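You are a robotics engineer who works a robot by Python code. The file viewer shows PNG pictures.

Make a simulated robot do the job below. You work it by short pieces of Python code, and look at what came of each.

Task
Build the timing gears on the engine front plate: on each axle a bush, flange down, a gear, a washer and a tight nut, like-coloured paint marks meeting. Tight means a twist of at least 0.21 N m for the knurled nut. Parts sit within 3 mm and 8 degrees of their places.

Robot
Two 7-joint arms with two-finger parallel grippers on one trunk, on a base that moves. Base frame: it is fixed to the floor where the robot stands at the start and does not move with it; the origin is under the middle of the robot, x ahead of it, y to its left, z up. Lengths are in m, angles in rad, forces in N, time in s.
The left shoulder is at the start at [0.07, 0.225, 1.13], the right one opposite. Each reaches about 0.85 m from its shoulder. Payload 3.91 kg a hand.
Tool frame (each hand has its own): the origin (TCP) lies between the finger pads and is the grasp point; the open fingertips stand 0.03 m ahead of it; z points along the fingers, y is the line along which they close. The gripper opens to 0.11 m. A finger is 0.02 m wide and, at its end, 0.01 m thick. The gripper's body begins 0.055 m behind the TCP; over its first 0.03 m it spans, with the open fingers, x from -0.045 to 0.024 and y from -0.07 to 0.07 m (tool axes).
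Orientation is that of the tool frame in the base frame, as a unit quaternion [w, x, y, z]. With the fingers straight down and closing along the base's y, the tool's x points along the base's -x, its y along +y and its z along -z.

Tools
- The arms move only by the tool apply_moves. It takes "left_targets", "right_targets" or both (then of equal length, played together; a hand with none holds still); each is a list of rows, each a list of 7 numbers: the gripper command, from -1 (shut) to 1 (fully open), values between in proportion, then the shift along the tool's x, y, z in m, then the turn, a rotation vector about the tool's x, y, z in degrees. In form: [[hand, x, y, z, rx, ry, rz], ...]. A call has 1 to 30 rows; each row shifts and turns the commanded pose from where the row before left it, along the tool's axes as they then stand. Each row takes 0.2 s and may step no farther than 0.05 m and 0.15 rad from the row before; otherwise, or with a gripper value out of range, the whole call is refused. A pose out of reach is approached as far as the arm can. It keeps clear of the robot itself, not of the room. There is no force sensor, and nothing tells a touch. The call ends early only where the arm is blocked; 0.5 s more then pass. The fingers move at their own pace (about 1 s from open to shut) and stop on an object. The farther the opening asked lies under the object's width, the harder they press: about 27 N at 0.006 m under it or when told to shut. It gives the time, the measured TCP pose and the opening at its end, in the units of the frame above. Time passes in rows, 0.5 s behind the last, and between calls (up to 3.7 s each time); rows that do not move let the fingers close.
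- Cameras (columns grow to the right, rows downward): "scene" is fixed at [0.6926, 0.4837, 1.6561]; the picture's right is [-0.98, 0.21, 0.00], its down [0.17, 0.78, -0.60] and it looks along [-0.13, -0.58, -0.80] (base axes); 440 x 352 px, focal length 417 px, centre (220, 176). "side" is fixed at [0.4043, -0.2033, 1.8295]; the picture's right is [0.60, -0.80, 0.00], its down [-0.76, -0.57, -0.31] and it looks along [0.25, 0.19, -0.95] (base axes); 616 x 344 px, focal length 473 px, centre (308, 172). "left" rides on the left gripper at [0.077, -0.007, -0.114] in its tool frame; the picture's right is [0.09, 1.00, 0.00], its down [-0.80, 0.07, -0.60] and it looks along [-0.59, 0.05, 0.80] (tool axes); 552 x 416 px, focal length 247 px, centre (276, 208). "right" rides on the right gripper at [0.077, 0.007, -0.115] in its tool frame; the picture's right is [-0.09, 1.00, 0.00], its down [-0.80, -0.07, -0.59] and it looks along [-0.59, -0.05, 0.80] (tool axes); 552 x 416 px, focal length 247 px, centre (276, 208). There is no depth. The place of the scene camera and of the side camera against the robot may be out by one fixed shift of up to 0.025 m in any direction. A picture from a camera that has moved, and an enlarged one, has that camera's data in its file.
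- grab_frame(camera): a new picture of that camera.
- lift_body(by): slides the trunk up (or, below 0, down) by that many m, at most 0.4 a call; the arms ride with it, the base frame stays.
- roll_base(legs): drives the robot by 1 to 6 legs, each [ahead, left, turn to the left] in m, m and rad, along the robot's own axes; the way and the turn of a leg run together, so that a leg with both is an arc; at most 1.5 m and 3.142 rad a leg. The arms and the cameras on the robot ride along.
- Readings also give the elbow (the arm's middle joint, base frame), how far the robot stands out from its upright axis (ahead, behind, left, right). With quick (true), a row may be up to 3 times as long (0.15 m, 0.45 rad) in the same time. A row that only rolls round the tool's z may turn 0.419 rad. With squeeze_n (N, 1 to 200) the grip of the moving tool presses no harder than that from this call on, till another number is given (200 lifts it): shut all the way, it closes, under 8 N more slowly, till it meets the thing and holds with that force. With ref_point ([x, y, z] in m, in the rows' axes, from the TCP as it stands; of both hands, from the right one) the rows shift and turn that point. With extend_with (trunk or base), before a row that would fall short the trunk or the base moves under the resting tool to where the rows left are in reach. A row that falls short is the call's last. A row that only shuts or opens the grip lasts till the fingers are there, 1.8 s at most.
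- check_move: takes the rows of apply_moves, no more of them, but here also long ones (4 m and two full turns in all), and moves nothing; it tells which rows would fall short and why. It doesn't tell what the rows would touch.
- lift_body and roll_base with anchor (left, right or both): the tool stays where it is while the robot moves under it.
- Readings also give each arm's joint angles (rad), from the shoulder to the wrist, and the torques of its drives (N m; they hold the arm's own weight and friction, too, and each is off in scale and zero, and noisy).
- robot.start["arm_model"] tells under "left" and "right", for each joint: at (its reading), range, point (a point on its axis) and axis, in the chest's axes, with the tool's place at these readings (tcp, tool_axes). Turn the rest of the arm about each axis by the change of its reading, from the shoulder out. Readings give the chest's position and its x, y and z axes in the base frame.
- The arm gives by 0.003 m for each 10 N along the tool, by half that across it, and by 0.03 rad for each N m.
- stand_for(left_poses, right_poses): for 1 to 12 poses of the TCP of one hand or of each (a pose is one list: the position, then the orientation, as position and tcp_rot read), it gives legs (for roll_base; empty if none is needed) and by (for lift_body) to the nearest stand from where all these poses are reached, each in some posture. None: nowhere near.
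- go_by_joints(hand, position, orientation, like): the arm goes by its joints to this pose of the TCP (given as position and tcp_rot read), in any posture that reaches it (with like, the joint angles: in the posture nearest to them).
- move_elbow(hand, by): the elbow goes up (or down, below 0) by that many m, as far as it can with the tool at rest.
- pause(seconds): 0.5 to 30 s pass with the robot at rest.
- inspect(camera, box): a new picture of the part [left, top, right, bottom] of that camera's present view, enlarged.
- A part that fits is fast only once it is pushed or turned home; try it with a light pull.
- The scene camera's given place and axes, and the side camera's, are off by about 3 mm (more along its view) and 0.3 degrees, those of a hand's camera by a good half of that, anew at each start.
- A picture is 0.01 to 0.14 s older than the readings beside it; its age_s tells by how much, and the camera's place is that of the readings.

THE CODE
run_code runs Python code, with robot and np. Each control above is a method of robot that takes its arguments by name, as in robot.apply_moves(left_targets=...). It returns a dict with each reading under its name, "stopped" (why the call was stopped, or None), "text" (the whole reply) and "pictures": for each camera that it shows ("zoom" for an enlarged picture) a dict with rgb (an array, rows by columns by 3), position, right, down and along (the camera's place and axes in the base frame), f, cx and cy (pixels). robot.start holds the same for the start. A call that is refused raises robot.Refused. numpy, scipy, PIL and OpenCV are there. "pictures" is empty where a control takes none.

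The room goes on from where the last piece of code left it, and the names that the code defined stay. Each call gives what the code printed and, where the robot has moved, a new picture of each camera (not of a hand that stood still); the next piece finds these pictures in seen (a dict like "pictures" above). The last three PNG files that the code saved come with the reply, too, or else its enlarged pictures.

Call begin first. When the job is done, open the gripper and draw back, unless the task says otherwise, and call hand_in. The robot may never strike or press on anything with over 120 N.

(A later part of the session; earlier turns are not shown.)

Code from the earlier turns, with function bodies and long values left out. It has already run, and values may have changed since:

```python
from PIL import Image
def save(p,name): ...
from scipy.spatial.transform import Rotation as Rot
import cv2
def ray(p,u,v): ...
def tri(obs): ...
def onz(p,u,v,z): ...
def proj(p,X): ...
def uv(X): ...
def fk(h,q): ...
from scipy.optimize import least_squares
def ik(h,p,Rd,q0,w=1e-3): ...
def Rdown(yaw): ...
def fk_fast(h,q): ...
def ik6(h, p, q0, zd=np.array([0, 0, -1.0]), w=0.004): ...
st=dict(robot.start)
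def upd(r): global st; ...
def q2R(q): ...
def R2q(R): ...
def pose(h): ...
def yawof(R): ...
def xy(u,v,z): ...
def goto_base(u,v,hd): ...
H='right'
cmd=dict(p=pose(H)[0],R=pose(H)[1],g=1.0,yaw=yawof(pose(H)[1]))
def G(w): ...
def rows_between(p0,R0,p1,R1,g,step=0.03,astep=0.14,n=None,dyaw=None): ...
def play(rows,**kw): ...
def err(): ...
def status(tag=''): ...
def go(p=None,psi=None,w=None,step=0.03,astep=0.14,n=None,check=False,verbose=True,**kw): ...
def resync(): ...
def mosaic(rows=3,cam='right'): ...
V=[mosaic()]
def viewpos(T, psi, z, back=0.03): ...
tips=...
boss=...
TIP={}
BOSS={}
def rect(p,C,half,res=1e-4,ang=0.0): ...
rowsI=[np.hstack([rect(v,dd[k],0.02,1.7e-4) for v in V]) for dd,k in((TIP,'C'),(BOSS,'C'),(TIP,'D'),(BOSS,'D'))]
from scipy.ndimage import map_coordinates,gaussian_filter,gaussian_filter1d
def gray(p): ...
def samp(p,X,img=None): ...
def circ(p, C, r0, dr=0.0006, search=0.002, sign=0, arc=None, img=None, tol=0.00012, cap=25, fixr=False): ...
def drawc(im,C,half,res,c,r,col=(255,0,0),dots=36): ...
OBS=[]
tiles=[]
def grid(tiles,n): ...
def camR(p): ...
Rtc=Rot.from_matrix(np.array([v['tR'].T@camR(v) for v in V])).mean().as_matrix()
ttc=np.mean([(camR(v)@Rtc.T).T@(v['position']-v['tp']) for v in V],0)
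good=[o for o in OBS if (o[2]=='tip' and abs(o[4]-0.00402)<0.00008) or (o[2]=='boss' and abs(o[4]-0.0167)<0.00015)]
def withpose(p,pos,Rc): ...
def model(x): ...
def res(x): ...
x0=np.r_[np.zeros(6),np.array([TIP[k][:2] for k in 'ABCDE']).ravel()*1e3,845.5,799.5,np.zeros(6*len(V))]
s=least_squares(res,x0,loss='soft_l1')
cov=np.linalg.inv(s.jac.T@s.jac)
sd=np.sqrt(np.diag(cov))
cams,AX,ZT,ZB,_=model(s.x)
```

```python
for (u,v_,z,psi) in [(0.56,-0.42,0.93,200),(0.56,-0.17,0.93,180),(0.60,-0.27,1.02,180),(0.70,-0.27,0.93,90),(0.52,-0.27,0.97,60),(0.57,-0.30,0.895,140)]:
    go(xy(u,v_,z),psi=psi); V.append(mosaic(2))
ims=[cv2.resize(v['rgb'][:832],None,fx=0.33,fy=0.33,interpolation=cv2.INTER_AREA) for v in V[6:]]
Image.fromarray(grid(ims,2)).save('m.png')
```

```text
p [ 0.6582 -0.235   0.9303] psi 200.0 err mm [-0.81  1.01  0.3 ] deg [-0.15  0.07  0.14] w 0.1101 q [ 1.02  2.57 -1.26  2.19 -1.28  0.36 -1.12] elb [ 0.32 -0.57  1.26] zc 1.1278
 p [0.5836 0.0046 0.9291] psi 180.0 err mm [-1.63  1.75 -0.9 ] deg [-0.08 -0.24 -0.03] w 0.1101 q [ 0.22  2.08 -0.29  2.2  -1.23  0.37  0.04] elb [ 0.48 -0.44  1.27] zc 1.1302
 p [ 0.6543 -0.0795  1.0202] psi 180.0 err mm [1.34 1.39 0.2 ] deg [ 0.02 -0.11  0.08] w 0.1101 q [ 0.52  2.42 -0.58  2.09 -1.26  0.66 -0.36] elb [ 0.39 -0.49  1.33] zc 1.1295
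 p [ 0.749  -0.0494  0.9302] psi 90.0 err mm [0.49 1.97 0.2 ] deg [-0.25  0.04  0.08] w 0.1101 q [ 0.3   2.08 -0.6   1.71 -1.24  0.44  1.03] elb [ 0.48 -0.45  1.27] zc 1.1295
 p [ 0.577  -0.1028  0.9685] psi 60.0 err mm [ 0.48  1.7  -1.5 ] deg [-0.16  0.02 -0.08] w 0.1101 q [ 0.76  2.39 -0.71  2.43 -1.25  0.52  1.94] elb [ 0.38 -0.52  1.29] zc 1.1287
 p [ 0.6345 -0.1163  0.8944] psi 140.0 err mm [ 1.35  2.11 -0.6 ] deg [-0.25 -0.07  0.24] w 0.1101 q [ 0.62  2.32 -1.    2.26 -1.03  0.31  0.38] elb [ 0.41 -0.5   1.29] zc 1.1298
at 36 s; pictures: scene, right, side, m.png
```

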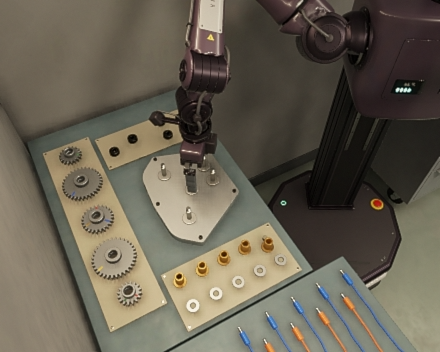

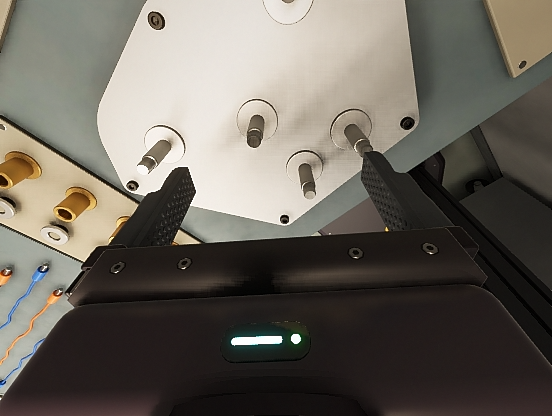

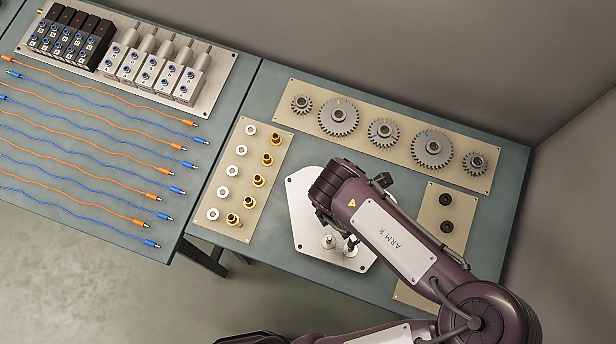

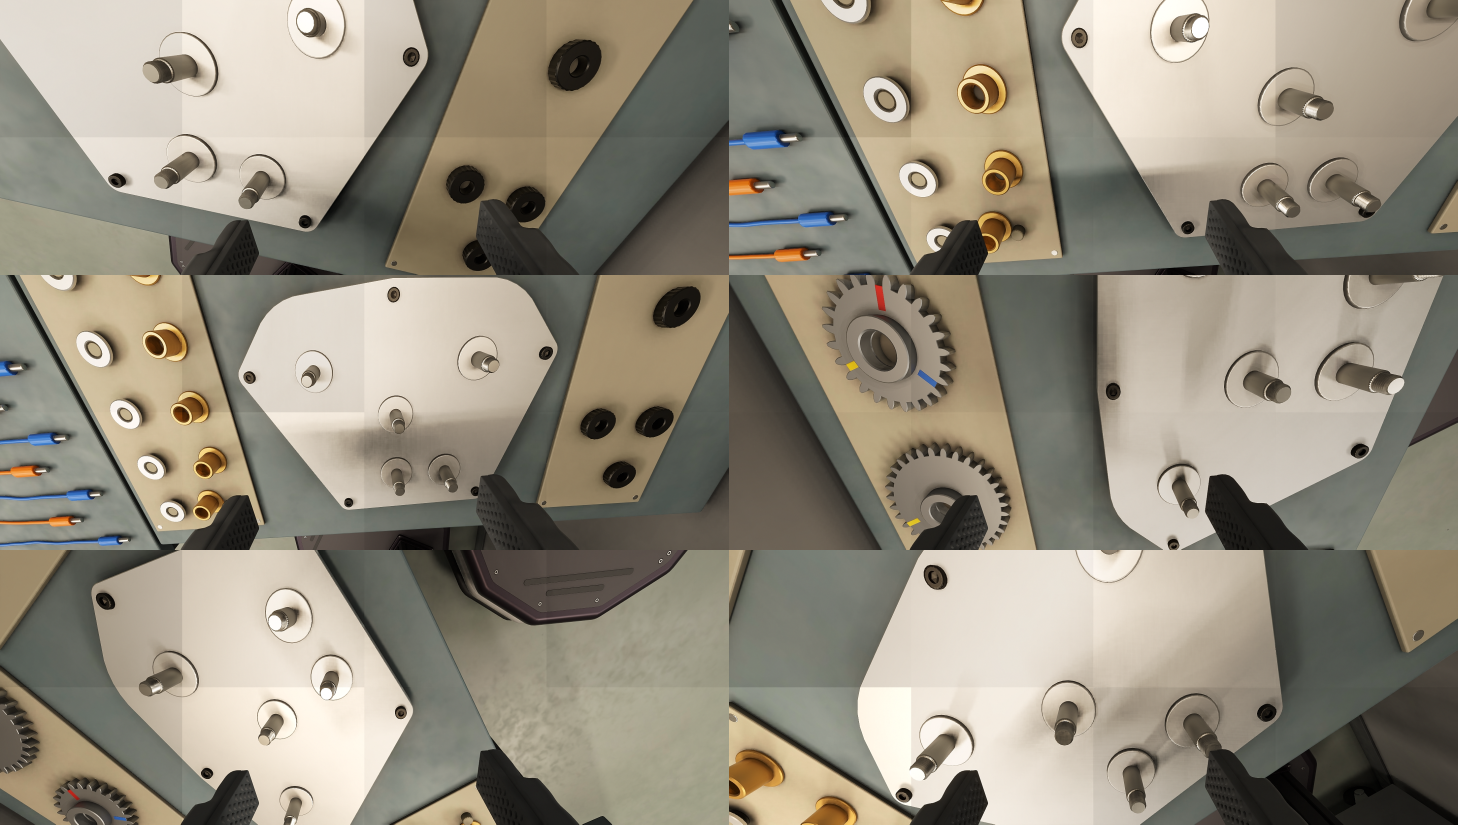

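```python
AX0={k:TIP[k][:2].copy() for k in TIP};AX0['A']=np.array([0.6742,-0.0283]);AX0['B']=np.array([0.7155,-0.1698])
def inview(v,X,m=5):
    U=proj(v,X);h,w=v['rgb'].shape[:2];return m<U[0]<w-m and m<U[1]<h-m
def plate_obs(v,AXs,zt,zb,search=0.003,keys='ABCDE'):
    out=[]
    for k in keys:
        C=np.r_[AXs[k],zb]
        if not inview(v,C): continue
        f=circ(v,C,0.0167,dr=0.00016,search=search,sign=-1)
        off=np.zeros(3)
        if f and f[2]>0.45 and abs(f[1]-0.0167)<0.0002: out.append((k,'boss',proj(v,f[0]),f[1],f[2]));off=f[0]-C
        else: continue
        C=np.r_[AXs[k],zt]+off
        if not inview(v,C,30): continue
        f=circ(v,C,0.00402,search=0.0008,fixr=True)
        if f is None: continue
        f=circ(v,f[0],0.00402,dr=0.0,search=0.0002)
        if f and f[2]>0.7 and abs(f[1]-0.00402)<0.00008: out.append((k,'tip',proj(v,f[0]),f[1],f[2]))
    return out
good=[]
for i,v in enumerate(V):
    o=plate_obs(v,AX0,0.8455,0.7995);good+=[(i,*a) for a in o];print(i,[a[0]+a[1][0] for a in o])
def model(x):
    dt=x[:3]/1e3;dR=Rot.from_rotvec(x[3:6]/1e3).as_matrix();ax=x[6:16].reshape(5,2)/1e3;zt,zb=x[16:18]/1e3;vs=x[24:].reshape(-1,6)
    cams=[];tools=[]
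    for v,e in zip(V,vs):
        Rt=Rot.from_rotvec(e[3:]/1e3).as_matrix()@v['cR'];pt=v['cp']+e[:3]/1e3
        cams.append(withpose(v,pt+Rt@(ttc+dt),Rt@dR@Rtc));tools.append((pt,Rt))
    return cams,dict(zip('ABCDE',ax)),zt,zb,vs,tools
def parts(x):
    cams,ax,zt,zb,vs,tools=model(x);r=[]
    for i,k,nm,U,_,_ in good: r+=list((proj(cams[i],np.r_[ax[k],zt if nm=='tip' else zb])-U))
    eT=np.array([(v['tp']-t[0])*1e3 for v,t in zip(V,tools)])
    eC=np.array([(v['position']-t[0]-t[1]@ttc)*1e3 for v,t in zip(V,tools)])
    eCR=np.array([Rot.from_matrix(camR(v)@Rtc.T@t[1].T).as_rotvec()*1e3 for v,t in zip(V,tools)])
    eTR=np.array([Rot.from_matrix(v['tR']@t[1].T).as_rotvec()*1e3 for v,t in zip(V,tools)])
    c0=np.array([0.62,-0.1,0.92])
    eM=np.array([e[:3]-x[18:21]-np.cross(x[21:24],v['cp']-c0) for v,e in zip(V,vs)]);eMR=vs[:,3:]-x[21:24]
    return np.array(r),eT,eC,eCR,eTR,eM,eMR
sig=[0.25,0.8,0.8,2,2,0.8,3]
def res(x):
    P_=parts(x);return np.concatenate([(a/s_).ravel() for a,s_ in zip(P_,sig)]+[x[:3]/1.8,x[3:6]/3,x[21:24]/3])
x0=np.r_[np.zeros(6),np.array([AX0[k] for k in 'ABCDE']).ravel()*1e3,845.5,799.5,np.zeros(6+6*len(V))]
s=least_squares(res,x0,loss='soft_l1',f_scale=2);cov=np.linalg.inv(s.jac.T@s.jac);sd=np.sqrt(np.diag(cov))
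print('mount',s.x[:6],sd[:6]);print('ax',s.x[6:18],sd[6:18]);print('cmd off',s.x[18:24])
for n,a in zip(['px','tcp','cam','camR','tcpR','cmd','cmdR'],parts(s.x)): print(n,np.sqrt((a**2).mean(0)))
cams,AX,ZT,ZB,vs,tools=model(s.x)
for a,b in('CA','CB','CD','DE'):print(a,b,np.linalg.norm(AX[a]-AX[b])*1e3,np.degrees(np.arctan2(*(AX[b]-AX[a])[::-1])))
print(np.round(np.hstack(parts(s.x)[5:]),2))
```

```text
0 ['Ab', 'Cb', 'Ct', 'Db', 'Dt', 'Eb', 'Et']
1 ['Ab', 'Bb', 'Bt', 'Cb', 'Ct', 'Db', 'Dt', 'Eb', 'Et']
2 ['Ab', 'Cb', 'Ct', 'Db', 'Dt', 'Eb']
3 ['Ab', 'At', 'Cb', 'Ct', 'Db', 'Dt', 'Eb', 'Et']
4 ['Bb', 'Bt', 'Cb', 'Ct', 'Db', 'Dt', 'Eb', 'Et']
5 ['Ab', 'At', 'Bb', 'Cb', 'Ct', 'Db', 'Dt', 'Eb', 'Et']
6 ['Bb', 'Bt', 'Cb', 'Ct', 'Db', 'Dt', 'Eb', 'Et']
7 ['Ab', 'At', 'Cb', 'Db', 'Dt', 'Eb', 'Et']
8 ['Ab', 'At', 'Bb', 'Bt', 'Cb', 'Db', 'Eb']
9 ['Ab', 'At', 'Cb', 'Ct', 'Db', 'Dt']
10 ['Ab', 'Bb', 'Bt', 'Cb', 'Ct', 'Db', 'Dt', 'Eb', 'Et']
11 ['Ab', 'At', 'Cb', 'Db', 'Dt', 'Eb']
mount [ 0.5088 -0.2337  0.018  -0.7222 -2.159   1.3614] [0.2066 0.2016 1.7995 0.498  0.4946 1.8595]
ax [ 673.6785  -29.6638  714.5138 -169.0177  653.8266 -111.0721  596.3552
 -127.8788  610.6106 -176.7343  848.2178  803.712 ] [0.2635 0.2706 0.2639 0.2583 0.2003 0.198  0.2217 0.2168 0.2377 0.2388
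 1.8476 1.869 ]
cmd off [ 0.313   0.8085  0.25   -3.1584 -1.9351  1.3185]
px 0.22774379540969417
tcp [0.9146 0.7155 0.5921]
cam [0.6681 0.6928 0.7619]
camR [2.0002 2.5816 0.9539]
tcpR [1.7466 3.0175 1.2702]
cmd [0.5366 0.4034 0.384 ]
cmdR [1.7776 1.3051 2.394 ]
C A 83.79385954737758 76.29558834422414
C B 83.90843393390074 -43.67613755101772
C D 59.87838256177798 -163.69924886664555
D E 50.89277202844696 -73.73351030739606
[[-0.25  0.01  0.25  2.99  2.2  -1.02]
 [ 1.16 -0.04  0.27  0.13  1.24 -2.86]
 [ 0.29  0.19  0.22  0.87 -1.19  0.74]
 [-0.23 -0.28  0.3   0.57 -1.25  5.03]
 [-0.15  0.68  0.43  0.21  0.38  1.18]
 [ 0.   -0.51  0.5  -0.83  0.34  2.57]
 [ 0.22 -0.32  0.08 -1.87  0.29 -0.76]
 [-0.59  0.64 -0.73 -0.35 -1.2  -2.63]
 [-0.54 -0.28 -0.38  3.11  0.47  0.99]
 [ 0.05  0.14 -0.42 -2.1   1.11 -0.48]
 [-0.62 -0.59 -0.15 -1.12 -2.8  -3.92]
 [ 0.89  0.39 -0.42 -2.86 -0.19  1.28]]
at 36 s; pictures: none, as the robot has not moved
```

```python
res_old=res
def res2(x):
    ax=dict(zip('ABCDE',x[6:16].reshape(5,2)))
    return np.r_[res_old(x),[(np.linalg.norm(ax[a]-ax[b])-d)/0.02 for a,b,d in(('C','A',84),('C','B',84),('C','D',60),('D','E',51))]]
sig=[0.25,0.75,0.75,2,2.2,0.5,2]
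s=least_squares(res2,s.x,loss='soft_l1',f_scale=2);XS=s.x.copy()
print(XS[:6],XS[6:18],XS[18:24])
cams,AX,ZT,ZB,vs,tools=model(XS)
TTC=ttc+XS[:3]/1e3;RTC=Rot.from_rotvec(XS[3:6]/1e3).as_matrix()@Rtc
for v,c_,t in zip(V,cams,tools): v['fixed']=c_;v['tool']=t
VF=[v['fixed'] for v in V]
# bring my copy of the commanded pose into the true frame
Roff=Rot.from_rotvec(XS[21:24]/1e3).as_matrix();c0=np.array([0.62,-0.1,0.92])
cmd['p']=c0+Roff@(cmd['p']-c0)+XS[18:21]/1e3;cmd['R']=Roff@cmd['R'];cmd['yaw']+=XS[23]/1e3
def cam_at(p,pt,Rt): return withpose(p,pt+Rt@TTC,Rt@RTC)
def fuse(p):
    # tool pose from command and the two noisy readings
    Rr=camR(p)@Rtc.T;pr_=p['position']-Rr@ttc
    pt=0.55*cmd['p']+0.225*pr_+0.225*pose(H)[0]
    Rt=Rot.from_matrix(np.array([cmd['R'],Rr])).mean(weights=[0.55,0.45]).as_matrix()
    q=cam_at(p,pt,Rt);q['tool']=(pt,Rt);q['cp']=cmd['p'].copy();q['cR']=cmd['R'].copy();q['raw']=p;return q
def show(ims,n=2,sc=0.33,name='m.png'):
    Image.fromarray(grid([cv2.resize(np.ascontiguousarray(v['rgb']),None,fx=sc,fy=sc,interpolation=cv2.INTER_AREA) for v in ims],n)).save(name)
go(xy(0.57,-0.30,0.92),verbose=False)
W=[]
for (u,v_,z,psi) in [(0.55,-0.03,0.90,90),(0.68,-0.03,0.90,90),(0.67,-0.12,0.90,250),(0.54,-0.12,0.90,270)]:
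    go(xy(u,v_,z),psi=psi); W.append(fuse(mosaic(2)))
show(W)
```

```text
[ 0.593  -0.2774  0.0266 -0.6419 -2.1151  1.9991] [ 673.8022  -29.4611  714.5847 -169.1056  653.856  -111.046   596.2587
 -127.8392  610.5159 -176.7974  847.837   803.2287] [ 0.3044  0.7931  0.2538 -3.2602 -2.0271  1.3696]
 p [0.5326 0.1345 0.8999] psi 90.0 err mm [-1.75  0.84 -0.1 ] deg [0.   0.   0.08] w 0.1101 q [-0.62  2.26  0.42  1.93 -1.07  0.39  1.86] elb [ 0.52 -0.3   1.28] zc 1.1301
 p [0.6585 0.1729 0.8995] psi 90.0 err mm [-0.06  0.87 -0.5 ] deg [0.07 0.09 0.24] w 0.1101 q [-0.76  2.33  0.31  1.47 -1.01  0.58  1.52] elb [ 0.52 -0.27  1.27] zc 1.1284
 p [0.6756 0.0839 0.9001] psi 250.0 err mm [0.03 0.81 0.1 ] deg [0.33 0.15 0.08] w 0.1101 q [-0.39  2.35 -0.17  1.75 -0.76  0.58 -1.22] elb [ 0.5  -0.32  1.31] zc 1.1303
 p [0.5523 0.0451 0.9014] psi 270.0 err mm [0.94 0.38 1.4 ] deg [ 0.37 -0.27  0.08] w 0.1101 q [-0.18  2.29 -0.1   2.2  -0.89  0.38 -1.3 ] elb [ 0.49 -0.36  1.32] zc 1.1306
at 46 s; pictures: scene, right, side, m.png
```

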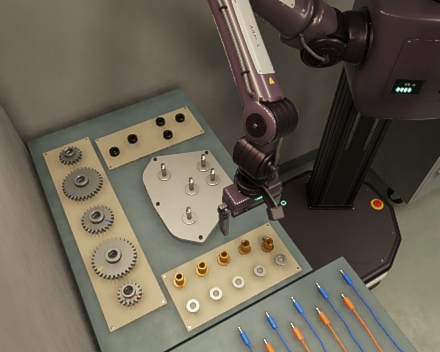

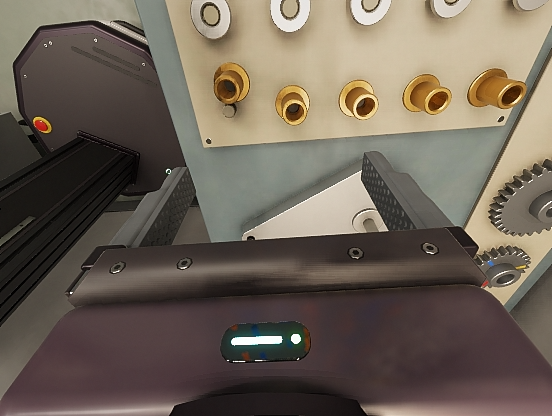

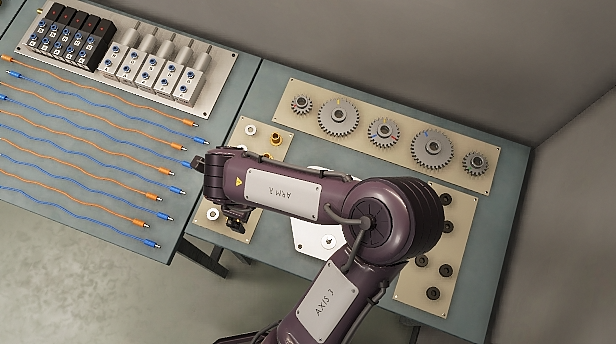

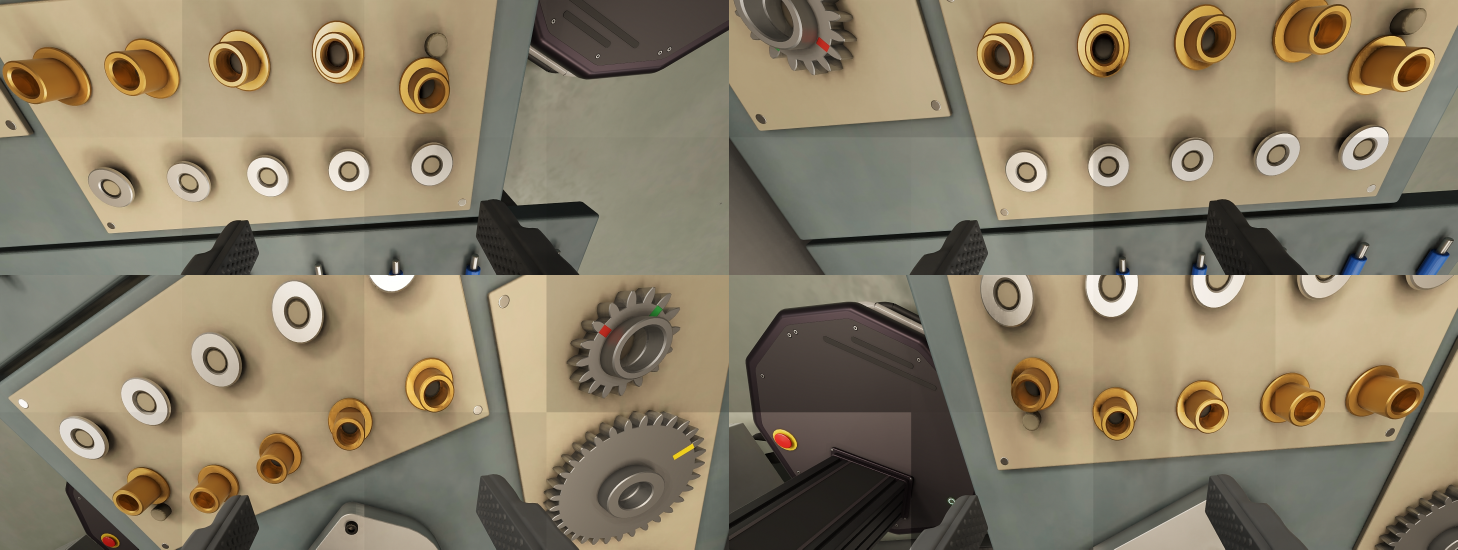

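```python
def px(u,v,i,n=2,w=729,h=275): return ((u-w*(i%n)+.5)/.33,(v-h*(i//n)+.5)/.33)
bt={1:[(27,82),(996,58),(435,393),(1406,400)],2:[(125,76),(1103,48),(349,433),(1307,409)],3:[(229,65),(1214,41),(272,467),(1211,415)],4:[(334,54),(1325,33),(206,496),(1115,423)],5:[(431,93),(1413,71),(129,501),(1029,393)]}
wt={1:[(110,187),(1026,171)],2:[(188,181),(1108,165),(298,311)],3:[(267,176),(1192,160),(216,360)],4:[(348,170),(1278,153),(145,402)],5:[(432,164),(1365,147),(83,438)]}
BU={};WA={}
for k in bt:
    X,e=tri([(W[i],*px(*a,i)) for i,a in enumerate(bt[k])]);BU[k]=X;print('b',k,X,np.round(np.array(e)*1e3,1))
for k in wt:
    X,e=tri([(W[i],*px(*a,i)) for i,a in enumerate(wt[k])]);WA[k]=X;print('w',k,X,np.round(np.array(e)*1e3,1))
for nm,o in dict(rivet1=[(0,462,202),(1,1370,188),(2,23,404)],rivet2=[(0,110,226),(1,1004,212)],rivet3=[(2,477,410),(3,1390,432)],peg=[(0,436,45),(1,1411,20),(3,1031,421)]).items():
    print(nm,tri([(W[i],*px(u,v,i)) for i,u,v in o]))
def crop(v,X,half=110,out=330):
    U=proj(v,X);M=np.array([[out/(2*half),0,-(U[0]-half)*out/(2*half)],[0,out/(2*half),-(U[1]-half)*out/(2*half)]])
    return cv2.warpAffine(np.ascontiguousarray(v['rgb']),M,(out,out),flags=cv2.INTER_CUBIC)
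Image.fromarray(grid([crop(W[0],BU[1]-[0,0,.012],150),crop(W[1],BU[5]-[0,0,.012],150),crop(W[0],BU[4]),crop(W[3],BU[1]-[0,0,.012],130),crop(W[0],WA[1]),crop(W[1],WA[5]),crop(W[2],WA[5]),crop(W[2],WA[2],130)],4)).save('m.png')
```

```text
b 1 [0.7209 0.1167 0.8132] [0.5 0.5 0.3 0.2]
b 2 [0.6685 0.1014 0.8136] [0.9 0.1 0.4 1. ]
b 3 [0.6152 0.0863 0.8123] [0.8 1.  0.6 0.7]
b 4 [0.5618 0.0705 0.8096] [1.7 2.  1.3 2. ]
b 5 [0.5086 0.0762 0.8127] [0.3 1.6 1.4 0.7]
w 1 [0.7027 0.1782 0.7979] [0.3 0.3]
w 2 [0.6505 0.1637 0.7959] [0.5 0.6 0.5]
w 3 [0.5976 0.1482 0.797 ] [0.4 0.8 0.5]
w 4 [0.5447 0.1326 0.797 ] [0.3 0.7 0.5]
w 5 [0.4907 0.1174 0.7954] [0.2 0.7 0.6]
rivet1 (array([0.4572, 0.1422, 0.7852]), [0.0005189843236233988, 0.0009800061056880632, 0.0010165251101477732])
rivet2 (array([0.7173, 0.2171, 0.7882]), [6.463216089845808e-05, 6.463216089873513e-05])
rivet3 (array([0.7533, 0.0959, 0.7837]), [0.0002505711096442825, 0.0002505711096442951])
peg (array([0.5092, 0.0549, 0.7926]), [0.0005324155376505257, 0.0004498507390923692, 0.0007268518368133865])
at 46 s; pictures: m.png
```

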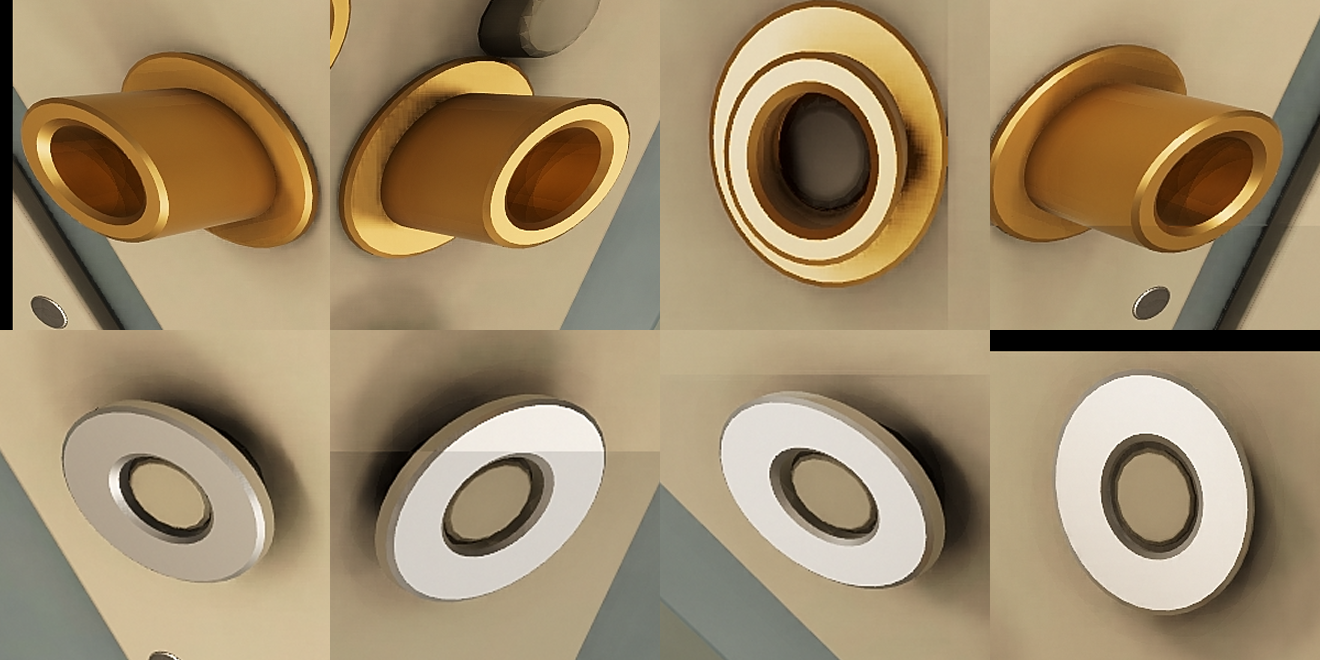

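```python
def rectg(v,C,half,size=440,tick=0.002):
    res_=2*half/size;im=rect(v,C,half,res_).copy();n=im.shape[0]
    for t in np.arange(-int(half/tick),int(half/tick)+1):
        x=int(round((t*tick+half)/res_-.5));L=7 if t%5==0 else 3
        cv2.line(im,(x,n//2-L),(x,n//2+L),(0,0,255),1);cv2.line(im,(n//2-L,x),(n//2+L,x),(0,0,255),1)
    return im
Image.fromarray(grid([rectg(W[0],np.r_[BU[4][:2],0.813],0.016),rectg(W[1],np.r_[BU[2][:2],0.813],0.016),rectg(W[1],np.r_[BU[2][:2],0.787],0.016),rectg(W[0],np.r_[BU[1][:2],0.787],0.016),rectg(W[1],np.r_[WA[2][:2],0.797],0.016),rectg(W[2],np.r_[WA[2][:2],0.797],0.016)],3)).save('m.png')
```

```text
at 46 s; pictures: m.png
```

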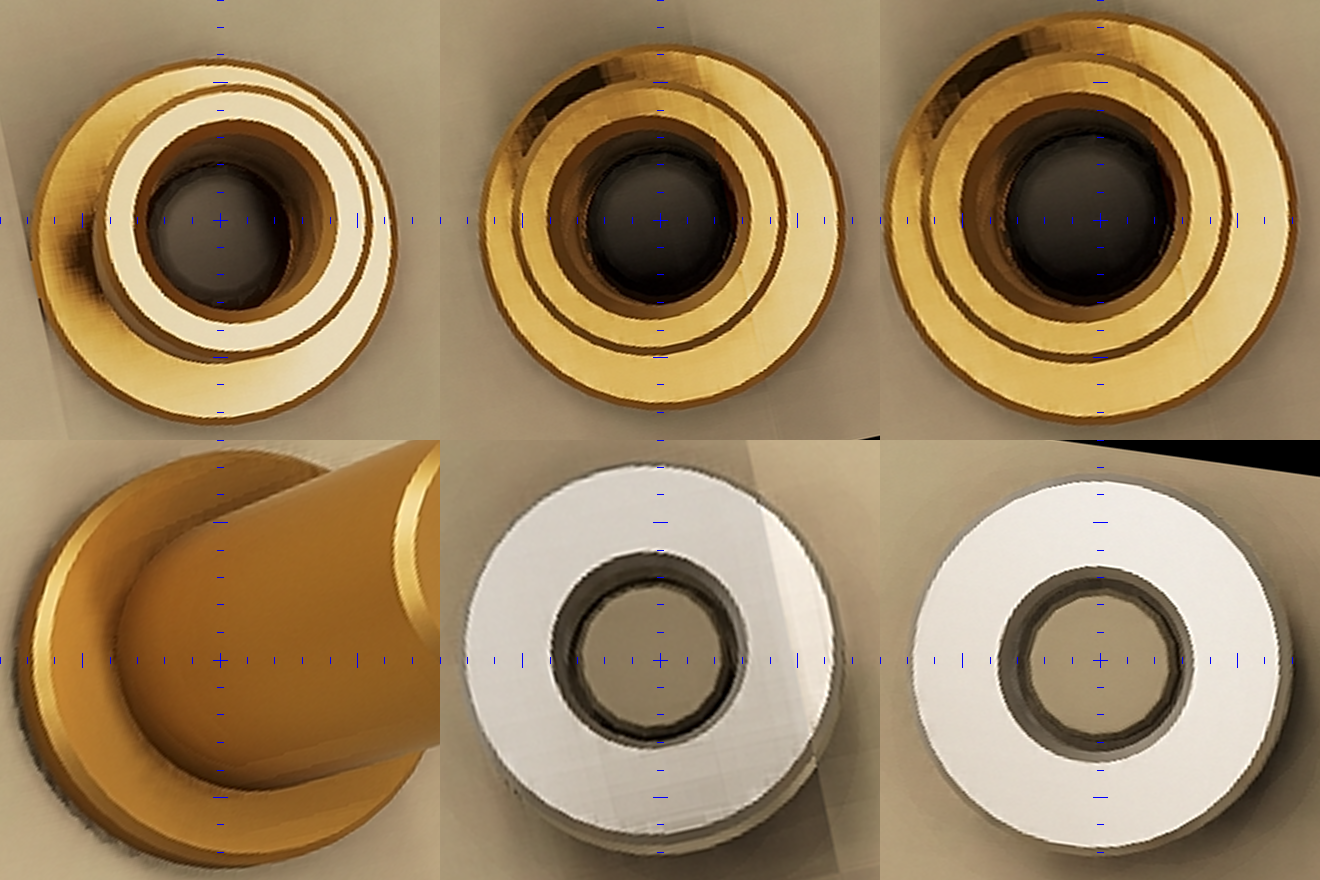

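```python
def ba(views,obs,pts,groups,sp=0.45,sr=1.6,verbose=True):
    # obs: (view,key,U); pts: key->xyz guess; groups: key->group sharing z
    keys=list(pts);gs=sorted(set(groups[k] for k in keys))
    x0=np.r_[np.array([pts[k][:2] for k in keys]).ravel()*1e3,[np.mean([pts[k][2] for k in keys if groups[k]==g])*1e3 for g in gs],np.zeros(6*len(views))]
    n=2*len(keys)
    def mod(x):
        Pn={k:np.r_[x[2*i:2*i+2],x[n+gs.index(groups[k])]]/1e3 for i,k in enumerate(keys)}
        e=x[n+len(gs):].reshape(-1,6)
        cs=[]
        for v,a in zip(views,e):
            pt=v['tool'][0]+a[:3]/1e3;Rt=Rot.from_rotvec(a[3:]/1e3).as_matrix()@v['tool'][1]
            c=cam_at(v,pt,Rt);c['tool']=(pt,Rt);cs.append(c)
        return Pn,cs,e
    def f(x):
        Pn,cs,e=mod(x)
        w=np.array([0.15 if v.get('exact') else 1 for v in views])[:,None]
        return np.r_[np.concatenate([(proj(cs[i],Pn[k])-U)/0.35 for i,k,U in obs]),(e[:,:3]/sp/w).ravel(),(e[:,3:]/sr/w).ravel()]
    s=least_squares(f,x0,loss='soft_l1',f_scale=1.5);Pn,cs,e=mod(s.x)
    if verbose:
        sd=np.sqrt(np.diag(np.linalg.pinv(s.jac.T@s.jac)))
        for k in keys: print(k,np.round(Pn[k]*1e3,2),sum(o[1]==k for o in obs))
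        print('z sd',dict(zip(gs,np.round(sd[n:n+len(gs)],2))),'rms px',0.35*np.sqrt(np.mean(s.fun[:2*len(obs)]**2)))
    return Pn,cs
for v,c_,t in zip(V,cams,tools): c_['tool']=t;c_['exact']=True
views=W+[VF[7],VF[8]]
pts={};groups={};obs=[]
for k in BU:
    pts['b%d'%k]=np.r_[BU[k][:2],0.813];groups['b%d'%k]='b';pts['w%d'%k]=np.r_[WA[k][:2],0.797];groups['w%d'%k]='w'
for i,v in enumerate(views):
    for k,X in pts.items():
        if not inview(v,X,30): continue
        r0=0.0074 if k[0]=='b' else 0.0071
        f=circ(v,X,r0,dr=0.00016,search=0.002,sign=1)
        if f and f[2]>0.6 and abs(f[1]-r0)<0.0002: obs.append((i,k,proj(v,f[0])));print(i,k,round(f[1]*1e3,2),round(f[2],2),end=' | ')
print()
PT,cs=ba(views,obs,pts,groups)
go(xy(0.60,-0.15,0.93),psi=180,verbose=False)
GV=[]
for (u,v_,z,psi) in [(0.76,-0.10,0.92,60),(0.76,-0.22,0.92,40),(0.76,-0.36,0.92,40),(0.76,-0.47,0.92,30)]:
    go(xy(u,v_,z),psi=psi); GV.append(fuse(mosaic(3)))
show(GV)
```

```text
0 b1 7.45 0.78 | 0 w1 7.2 0.78 | 0 b2 7.45 0.83 | 0 w2 7.19 0.87 | 0 b3 7.44 1.0 | 0 w3 7.17 1.0 | 0 b4 7.43 1.0 | 0 w4 7.17 1.0 | 0 b5 7.45 1.0 | 0 w5 7.2 1.0 | 1 b1 7.44 1.0 | 1 w1 7.18 1.0 | 1 b2 7.44 1.0 | 1 w2 7.17 1.0 | 1 b3 7.43 1.0 | 1 w3 7.17 1.0 | 1 b4 7.43 1.0 | 1 w4 7.15 0.98 | 1 b5 7.41 1.0 | 1 w5 7.14 1.0 | 2 b1 7.41 0.83 | 2 b2 7.42 0.88 | 2 w2 7.14 1.0 | 2 b3 7.41 0.8 | 2 w3 7.15 1.0 | 2 b4 7.4 0.76 | 2 w4 7.12 1.0 | 2 b5 7.39 0.84 | 2 w5 7.11 0.99 | 3 b1 7.39 0.76 | 3 b2 7.4 0.81 | 3 b3 7.4 0.97 | 3 b4 7.42 0.95 | 3 w4 7.15 0.68 | 3 b5 7.51 0.67 | 3 w5 7.19 1.0 | 4 b3 7.4 1.0 | 4 w3 7.15 1.0 | 4 b4 7.39 1.0 | 4 w4 7.12 1.0 | 5 b2 7.33 1.0 | 5 w2 7.09 0.99 | 5 b3 7.31 1.0 | 5 w3 7.05 1.0 | 5 b4 7.31 1.0 | 5 w4 7.04 1.0 | 5 b5 7.29 1.0 | 5 w5 7.03 0.99 | 
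b1 [720.65 116.6  815.02] 4
w1 [702.5  178.91 797.99] 2
b2 [667.94 101.23 815.02] 5
w2 [649.77 163.49 797.99] 4
b3 [615.25  85.85 815.02] 6
w3 [597.09 148.13 797.99] 5
b4 [562.55  70.46 815.02] 6
w4 [544.39 132.73 797.99] 6
b5 [509.37  75.86 815.02] 5
w5 [491.7  117.35 797.99] 5
z sd {'b': np.float64(0.39), 'w': np.float64(0.41)} rms px 0.1275674262375668
 p [0.7565 0.1306 0.9182] psi 60.0 err mm [ 0.84  1.84 -1.8 ] deg [ 0.27  0.21 -0.24] w 0.1101 q [-0.8   2.19  0.36  1.19 -1.22  0.59  1.65] elb [ 0.54 -0.3   1.25] zc 1.1316
 p [0.7926 0.0162 0.9189] psi 40.0 err mm [ 1.52  2.09 -1.1 ] deg [ 0.3   0.16 -0.19] w 0.1101 q [-0.27  2.03 -0.13  1.37 -1.23  0.52  1.85] elb [ 0.52 -0.38  1.25] zc 1.1293
 p [ 0.8328 -0.1191  0.9193] psi 40.0 err mm [ 0.4   0.56 -0.7 ] deg [ 0.3   0.16 -0.04] w 0.1101 q [ 0.24  2.09 -0.79  1.42 -1.13  0.57  1.63] elb [ 0.49 -0.45  1.26] zc 1.1303
 p [ 0.8658 -0.2243  0.9186] psi 30.0 err mm [ 0.94  0.46 -1.4 ] deg [0.16 0.2  0.12] w 0.1101 q [ 0.37  2.13 -1.11  1.29 -1.04  0.68  1.59] elb [ 0.47 -0.47  1.27] zc 1.1306
at 57 s; pictures: scene, right, side, m.png
```

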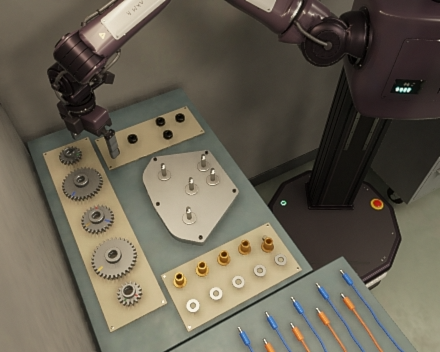

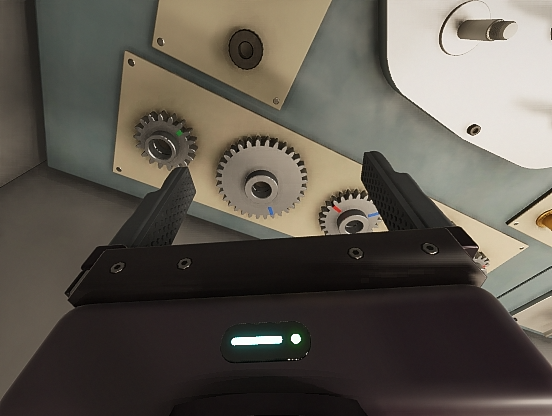

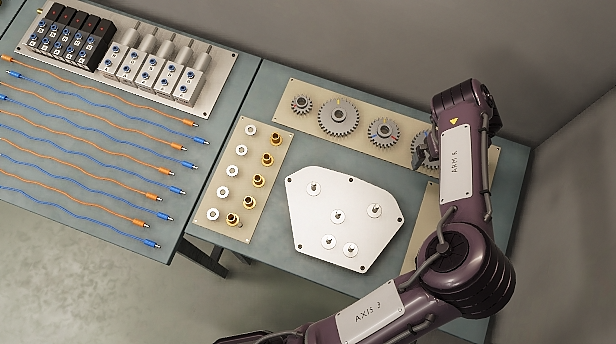

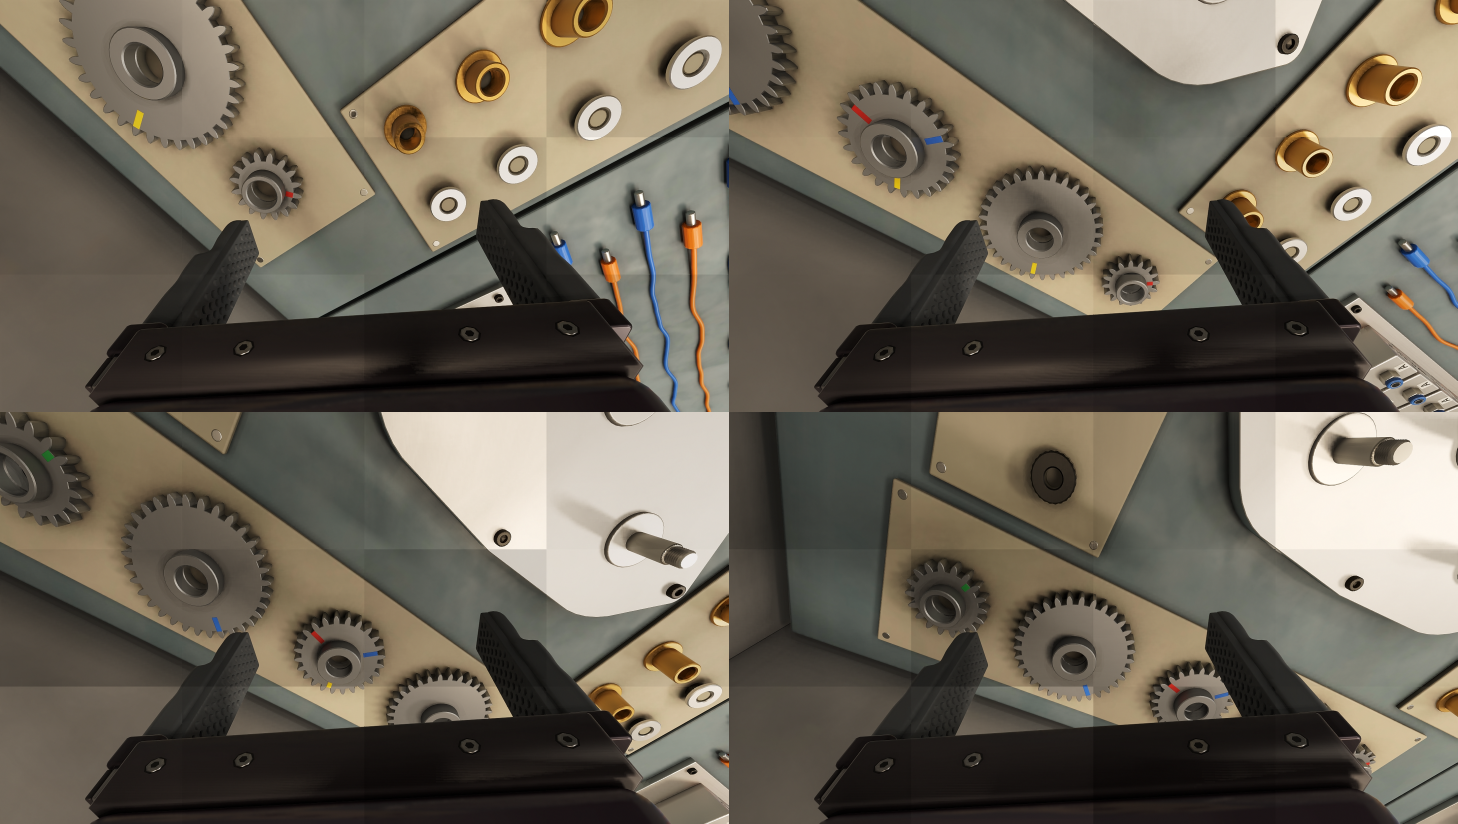

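```python
def px3(u,v,i): return px(u,v,i,h=412)
gt=dict(g16=[(0,260,194),(1,1132,291)],gY=[(0,141,63),(1,1039,238)],gI=[(1,888,150),(2,340,664),(3,1197,709)],gB=[(2,190,578),(3,1073,661)],g18=[(2,8,468),(3,939,606)])
GE={}
for k,o in gt.items():
    X,e=tri([(GV[i],*px3(u,v,i)) for i,u,v in o]);GE[k]=X;print(k,X,np.round(np.array(e)*1e3,1))
mk=dict(Ir=[(1,861,114),(2,317,637),(3,1173,688)],Ib=[(1,934,140),(2,370,655),(3,1222,695)],Y=[(0,138,120),(1,1033,268)],B=[(2,217,625),(3,1087,691)],G=[(2,48,455),(3,966,587)])
for k,o in mk.items():
    X,e=tri([(GV[i],*px3(u,v,i)) for i,u,v in o]);print(k,X,np.round(np.array(e)*1e3,1))
print('wall',uv(onz(GV[3],*px3(790,633,3),0.783)),uv(onz(GV[2],*px3(0,592,2),0.783)),uv(onz(GV[3],*px3(787,420,3),0.783)))
Image.fromarray(grid([rectg(GV[0],np.r_[GE['g16'][:2],0.813],0.03),rectg(GV[0],np.r_[GE['gY'][:2],0.813],0.03),rectg(GV[1],np.r_[GE['gI'][:2],0.813],0.03),rectg(GV[2],np.r_[GE['gB'][:2],0.813],0.03),rectg(GV[3],np.r_[GE['g18'][:2],0.813],0.03),rectg(W[2],np.r_[GE['g16'][:2],0.813],0.03)],3)).save('m.png')
```

```text
g16 [0.8303 0.1208 0.8106] [0.9 0.9]
gY [0.8558 0.0296 0.8124] [0.3 0.3]
gI [ 0.8866 -0.0803  0.8121] [0.6 0.2 0.6]
gB [ 0.9214 -0.1954  0.8121] [0.1 0.1]
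g18 [ 0.9509 -0.2965  0.8094] [0.4 0.4]
Ir [ 0.8896 -0.1056  0.7993] [0.8 0.6 0.2]
Ib [ 0.8655 -0.0663  0.7998] [0.7 1.2 0.5]
Y [0.8884 0.0535 0.7978] [0. 0.]
B [ 0.9431 -0.1616  0.8011] [0.3 0.3]
G [ 0.9311 -0.2892  0.8004] [0.5 0.5]
wall [ 0.9149 -0.6821  0.783 ] [ 0.9352 -0.5845  0.783 ] [ 0.7556 -0.6723  0.783 ]
at 57 s; pictures: m.png
```

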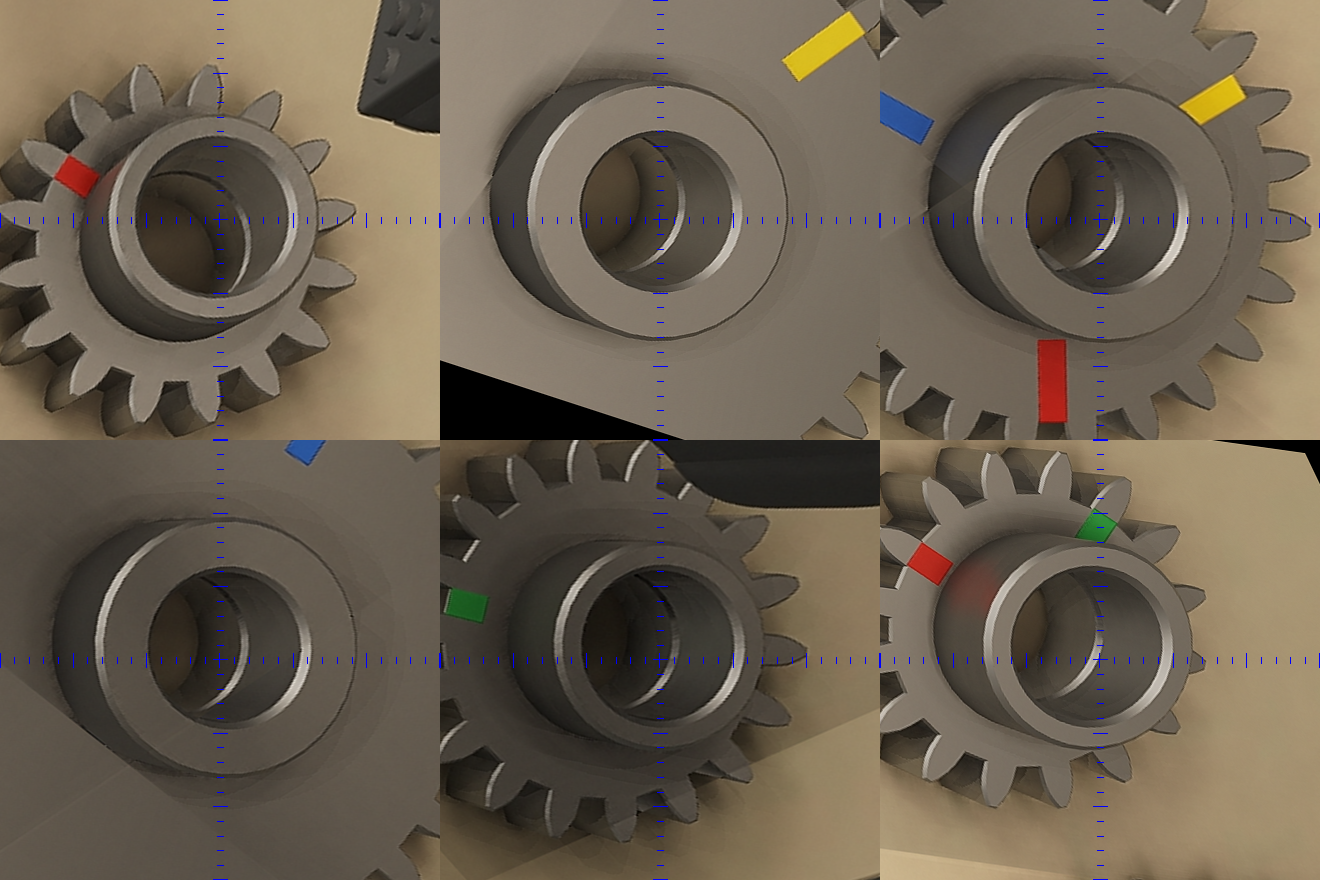

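```python
toolcam=lambda p: cam_at(p,np.zeros(3),np.eye(3))
tc=toolcam(V[0])
for (u,v_,y) in [(752,670,-0.055),(783,767,-0.055),(1457,609,0.055),(1443,712,0.055)]:
    o,d=ray(tc,u,v_);print(o+d*(y-o[1])/d[1])
go(xy(0.66,-0.2,0.92),psi=120,w=0.036,verbose=False)
def look(X,half=0.03,cam='right',minz=None):
    # one zoomed picture round the world point X
    nom=cam_at(dict(f=247.15,cx=276.,cy=208.),cmd['p'],cmd['R'])
    U=proj(nom,X);dist=(np.asarray(X)-nom['position'])@nom['along'];hp=max(half/dist*247.15*1.1,34.7)
    wv,hv=hp*552/416,hp
    l=int(round(np.clip(U[0]-wv,0,552-2*wv)));t=int(round(np.clip(U[1]-hv,0,416-2*hv)))
    z=robot.inspect(camera=cam,box=[l,t,min(552,l+int(round(2*wv))),min(416,t+int(round(2*hv)))])['pictures']['zoom']
    return fuse(dict(z))
b=PT['b3']
go(np.r_[b[:2],0.86],psi=90)
p=look(b,0.03)
f=circ(p,b,0.0074,dr=0.00016,search=0.003,sign=1);print(f,(f[0]-cmd['p'])*1e3)
save(p,'z1.png')
```

```text
[ 0.0102 -0.055   0.0278]
[-0.0078 -0.055   0.0272]
[0.0109 0.055  0.027 ]
[-0.0072  0.055   0.0273]
 p [0.615  0.0887 0.8589] psi 90.0 err mm [-0.25  2.85 -1.1 ] deg [ 0.25 -0.04 -0.01] w 0.036 q [-0.49  2.14  0.09  1.88 -0.97  0.34  1.63] elb [ 0.53 -0.34  1.27] zc 1.1298
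(array([0.615 , 0.0859, 0.815 ]), np.float64(0.007352929997186534), 1.0) [ -0.2736   0.0512 -44.9791]
at 62 s; pictures: scene, right, side, z1.png
```

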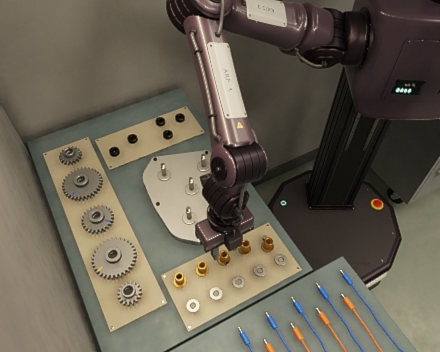

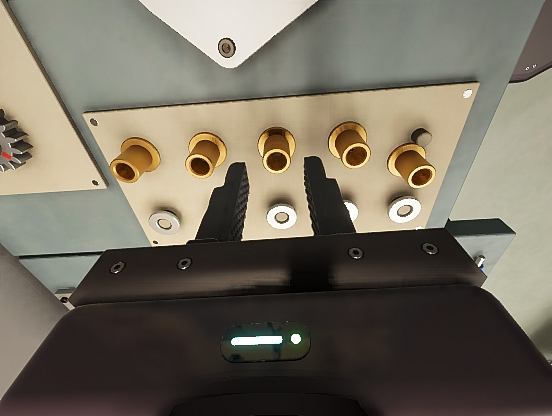

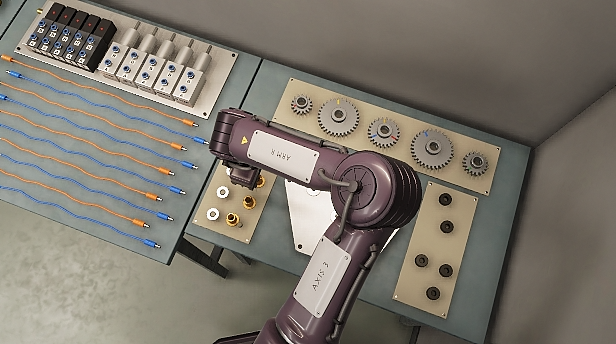

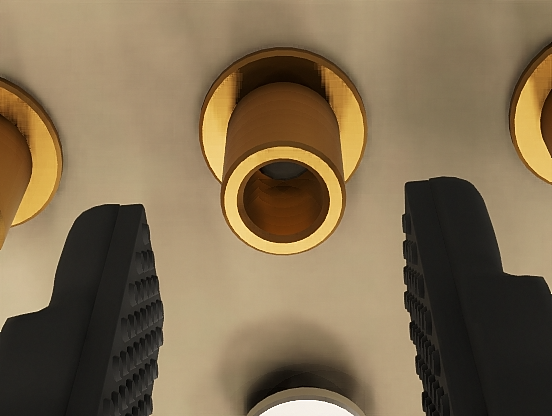

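```python
def rel(p,X): return p['tool'][1].T@(X-p['tool'][0])
def centre_on(X,r0,sign=1,search=0.003,half=0.022,dr=0.00016,apply=True,arc=None,zc=None):
    p=look(X,half);f=circ(p,X,r0,dr=dr,search=search,sign=sign,arc=arc)
    d=f[0]-p['tool'][0];d[2]=0
    print('seen',np.round(f[0]*1e3,2),'r %.3f q %.2f'%(f[1]*1e3,f[2]),'in tool',np.round(rel(p,f[0])*1e3,2))
    return p,f,d
def grip(w,**kw):
    g=G(w);r=play([[g,0,0,0,0,0,0]],**kw);cmd['g']=g;return st['right_gripper_width']
p,f,d=centre_on(b,0.00737)
go(np.r_[(cmd['p']+d)[:2],0.847],verbose=False)
p,f,d=centre_on(b,0.00737)
go(np.r_[(cmd['p']+d)[:2],0.831],step=0.008)
p,f,d=centre_on(b,0.00737);save(p,'z1.png')
```

```text
seen [614.98  85.89 815.02] r 7.364 q 1.00 in tool [ 0.9   0.75 44.76]
seen [614.26  85.05 815.02] r 7.372 q 1.00 in tool [ 0.34  1.32 31.83]
 p [0.6151 0.086  0.8312] psi 90.0 err mm [1.43 1.8  0.2 ] deg [ 0.25 -0.04 -0.17] w 0.036 q [-0.58  2.13  0.11  1.86 -0.92  0.29  1.64] elb [ 0.54 -0.34  1.25] zc 1.1298
seen [614.25  85.55 815.02] r 7.363 q 1.00 in tool [-0.34 -0.12 16.1 ]
at 63 s; pictures: scene, right, side, z1.png
```

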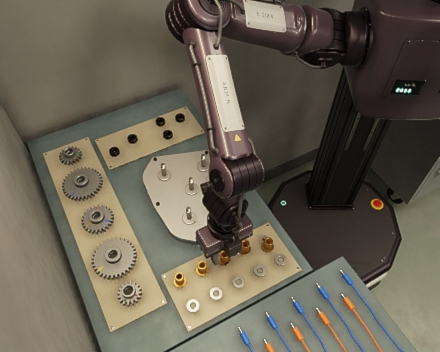

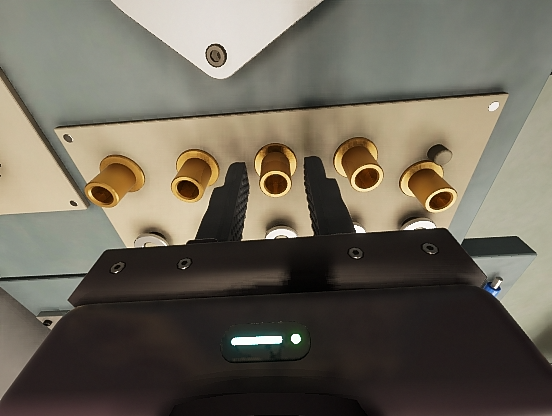

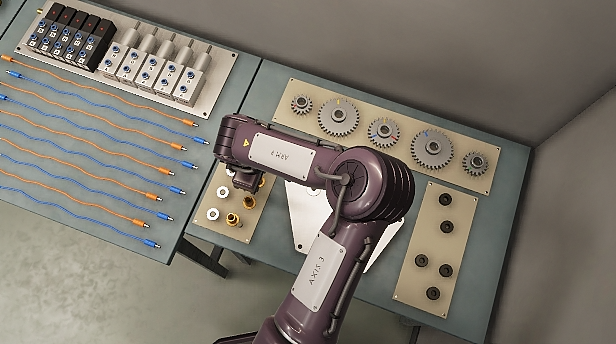

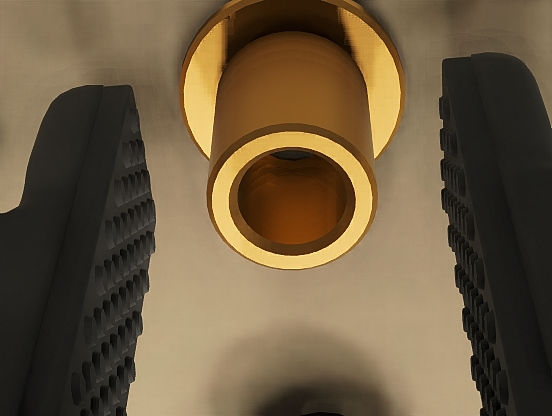

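```python
print(grip(0.010))
go(cmd['p']+[0,0,0.02],step=0.006)
def intool(p): return toolcam(p)
def look_tool(Xt,half=0.025):
    return look(cmd['p']+cmd['R']@np.asarray(Xt),half)
# view in a frame with z up: (x,y,z)->(-x,y,-z) of the tool
FL=np.diag([-1.,1,-1])
def upcam(p): return cam_at(p,np.zeros(3),FL)
p=look_tool([0,0,0.025]);u_=upcam(p)
f=circ(u_,[0,0,-0.016],0.00737,dr=0.00016,search=0.002,sign=1);print('top',f)
f2=circ(u_,[0,0,-0.041],0.0145,dr=0.0006,search=0.002,sign=-1);print('flange',f2)
save(p,'z1.png')
go(np.r_[cmd['p'][:2],0.91])
```

```text
0.0191
 p [0.6147 0.0852 0.8516] psi 90.0 err mm [1.03 1.   0.6 ] deg [ 0.23  0.12 -0.08] w 0.0191 q [-0.51  2.15  0.08  1.88 -0.94  0.33  1.64] elb [ 0.53 -0.34  1.26] zc 1.1288
top (array([ 0.0001,  0.0001, -0.016 ]), np.float64(0.007361098276016768), 1.0)
flange (array([-0.0012, -0.0001, -0.041 ]), np.float64(0.015160251811384785), 0.225)
 p [0.615  0.0858 0.909 ] psi 90.0 err mm [ 1.33  1.6  -1.  ] deg [ 0.14  0.18 -0.08] w 0.0191 q [-0.33  2.18  0.06  1.9  -1.06  0.44  1.61] elb [ 0.51 -0.36  1.29] zc 1.1288
at 66 s; pictures: scene, right, side, z1.png
```

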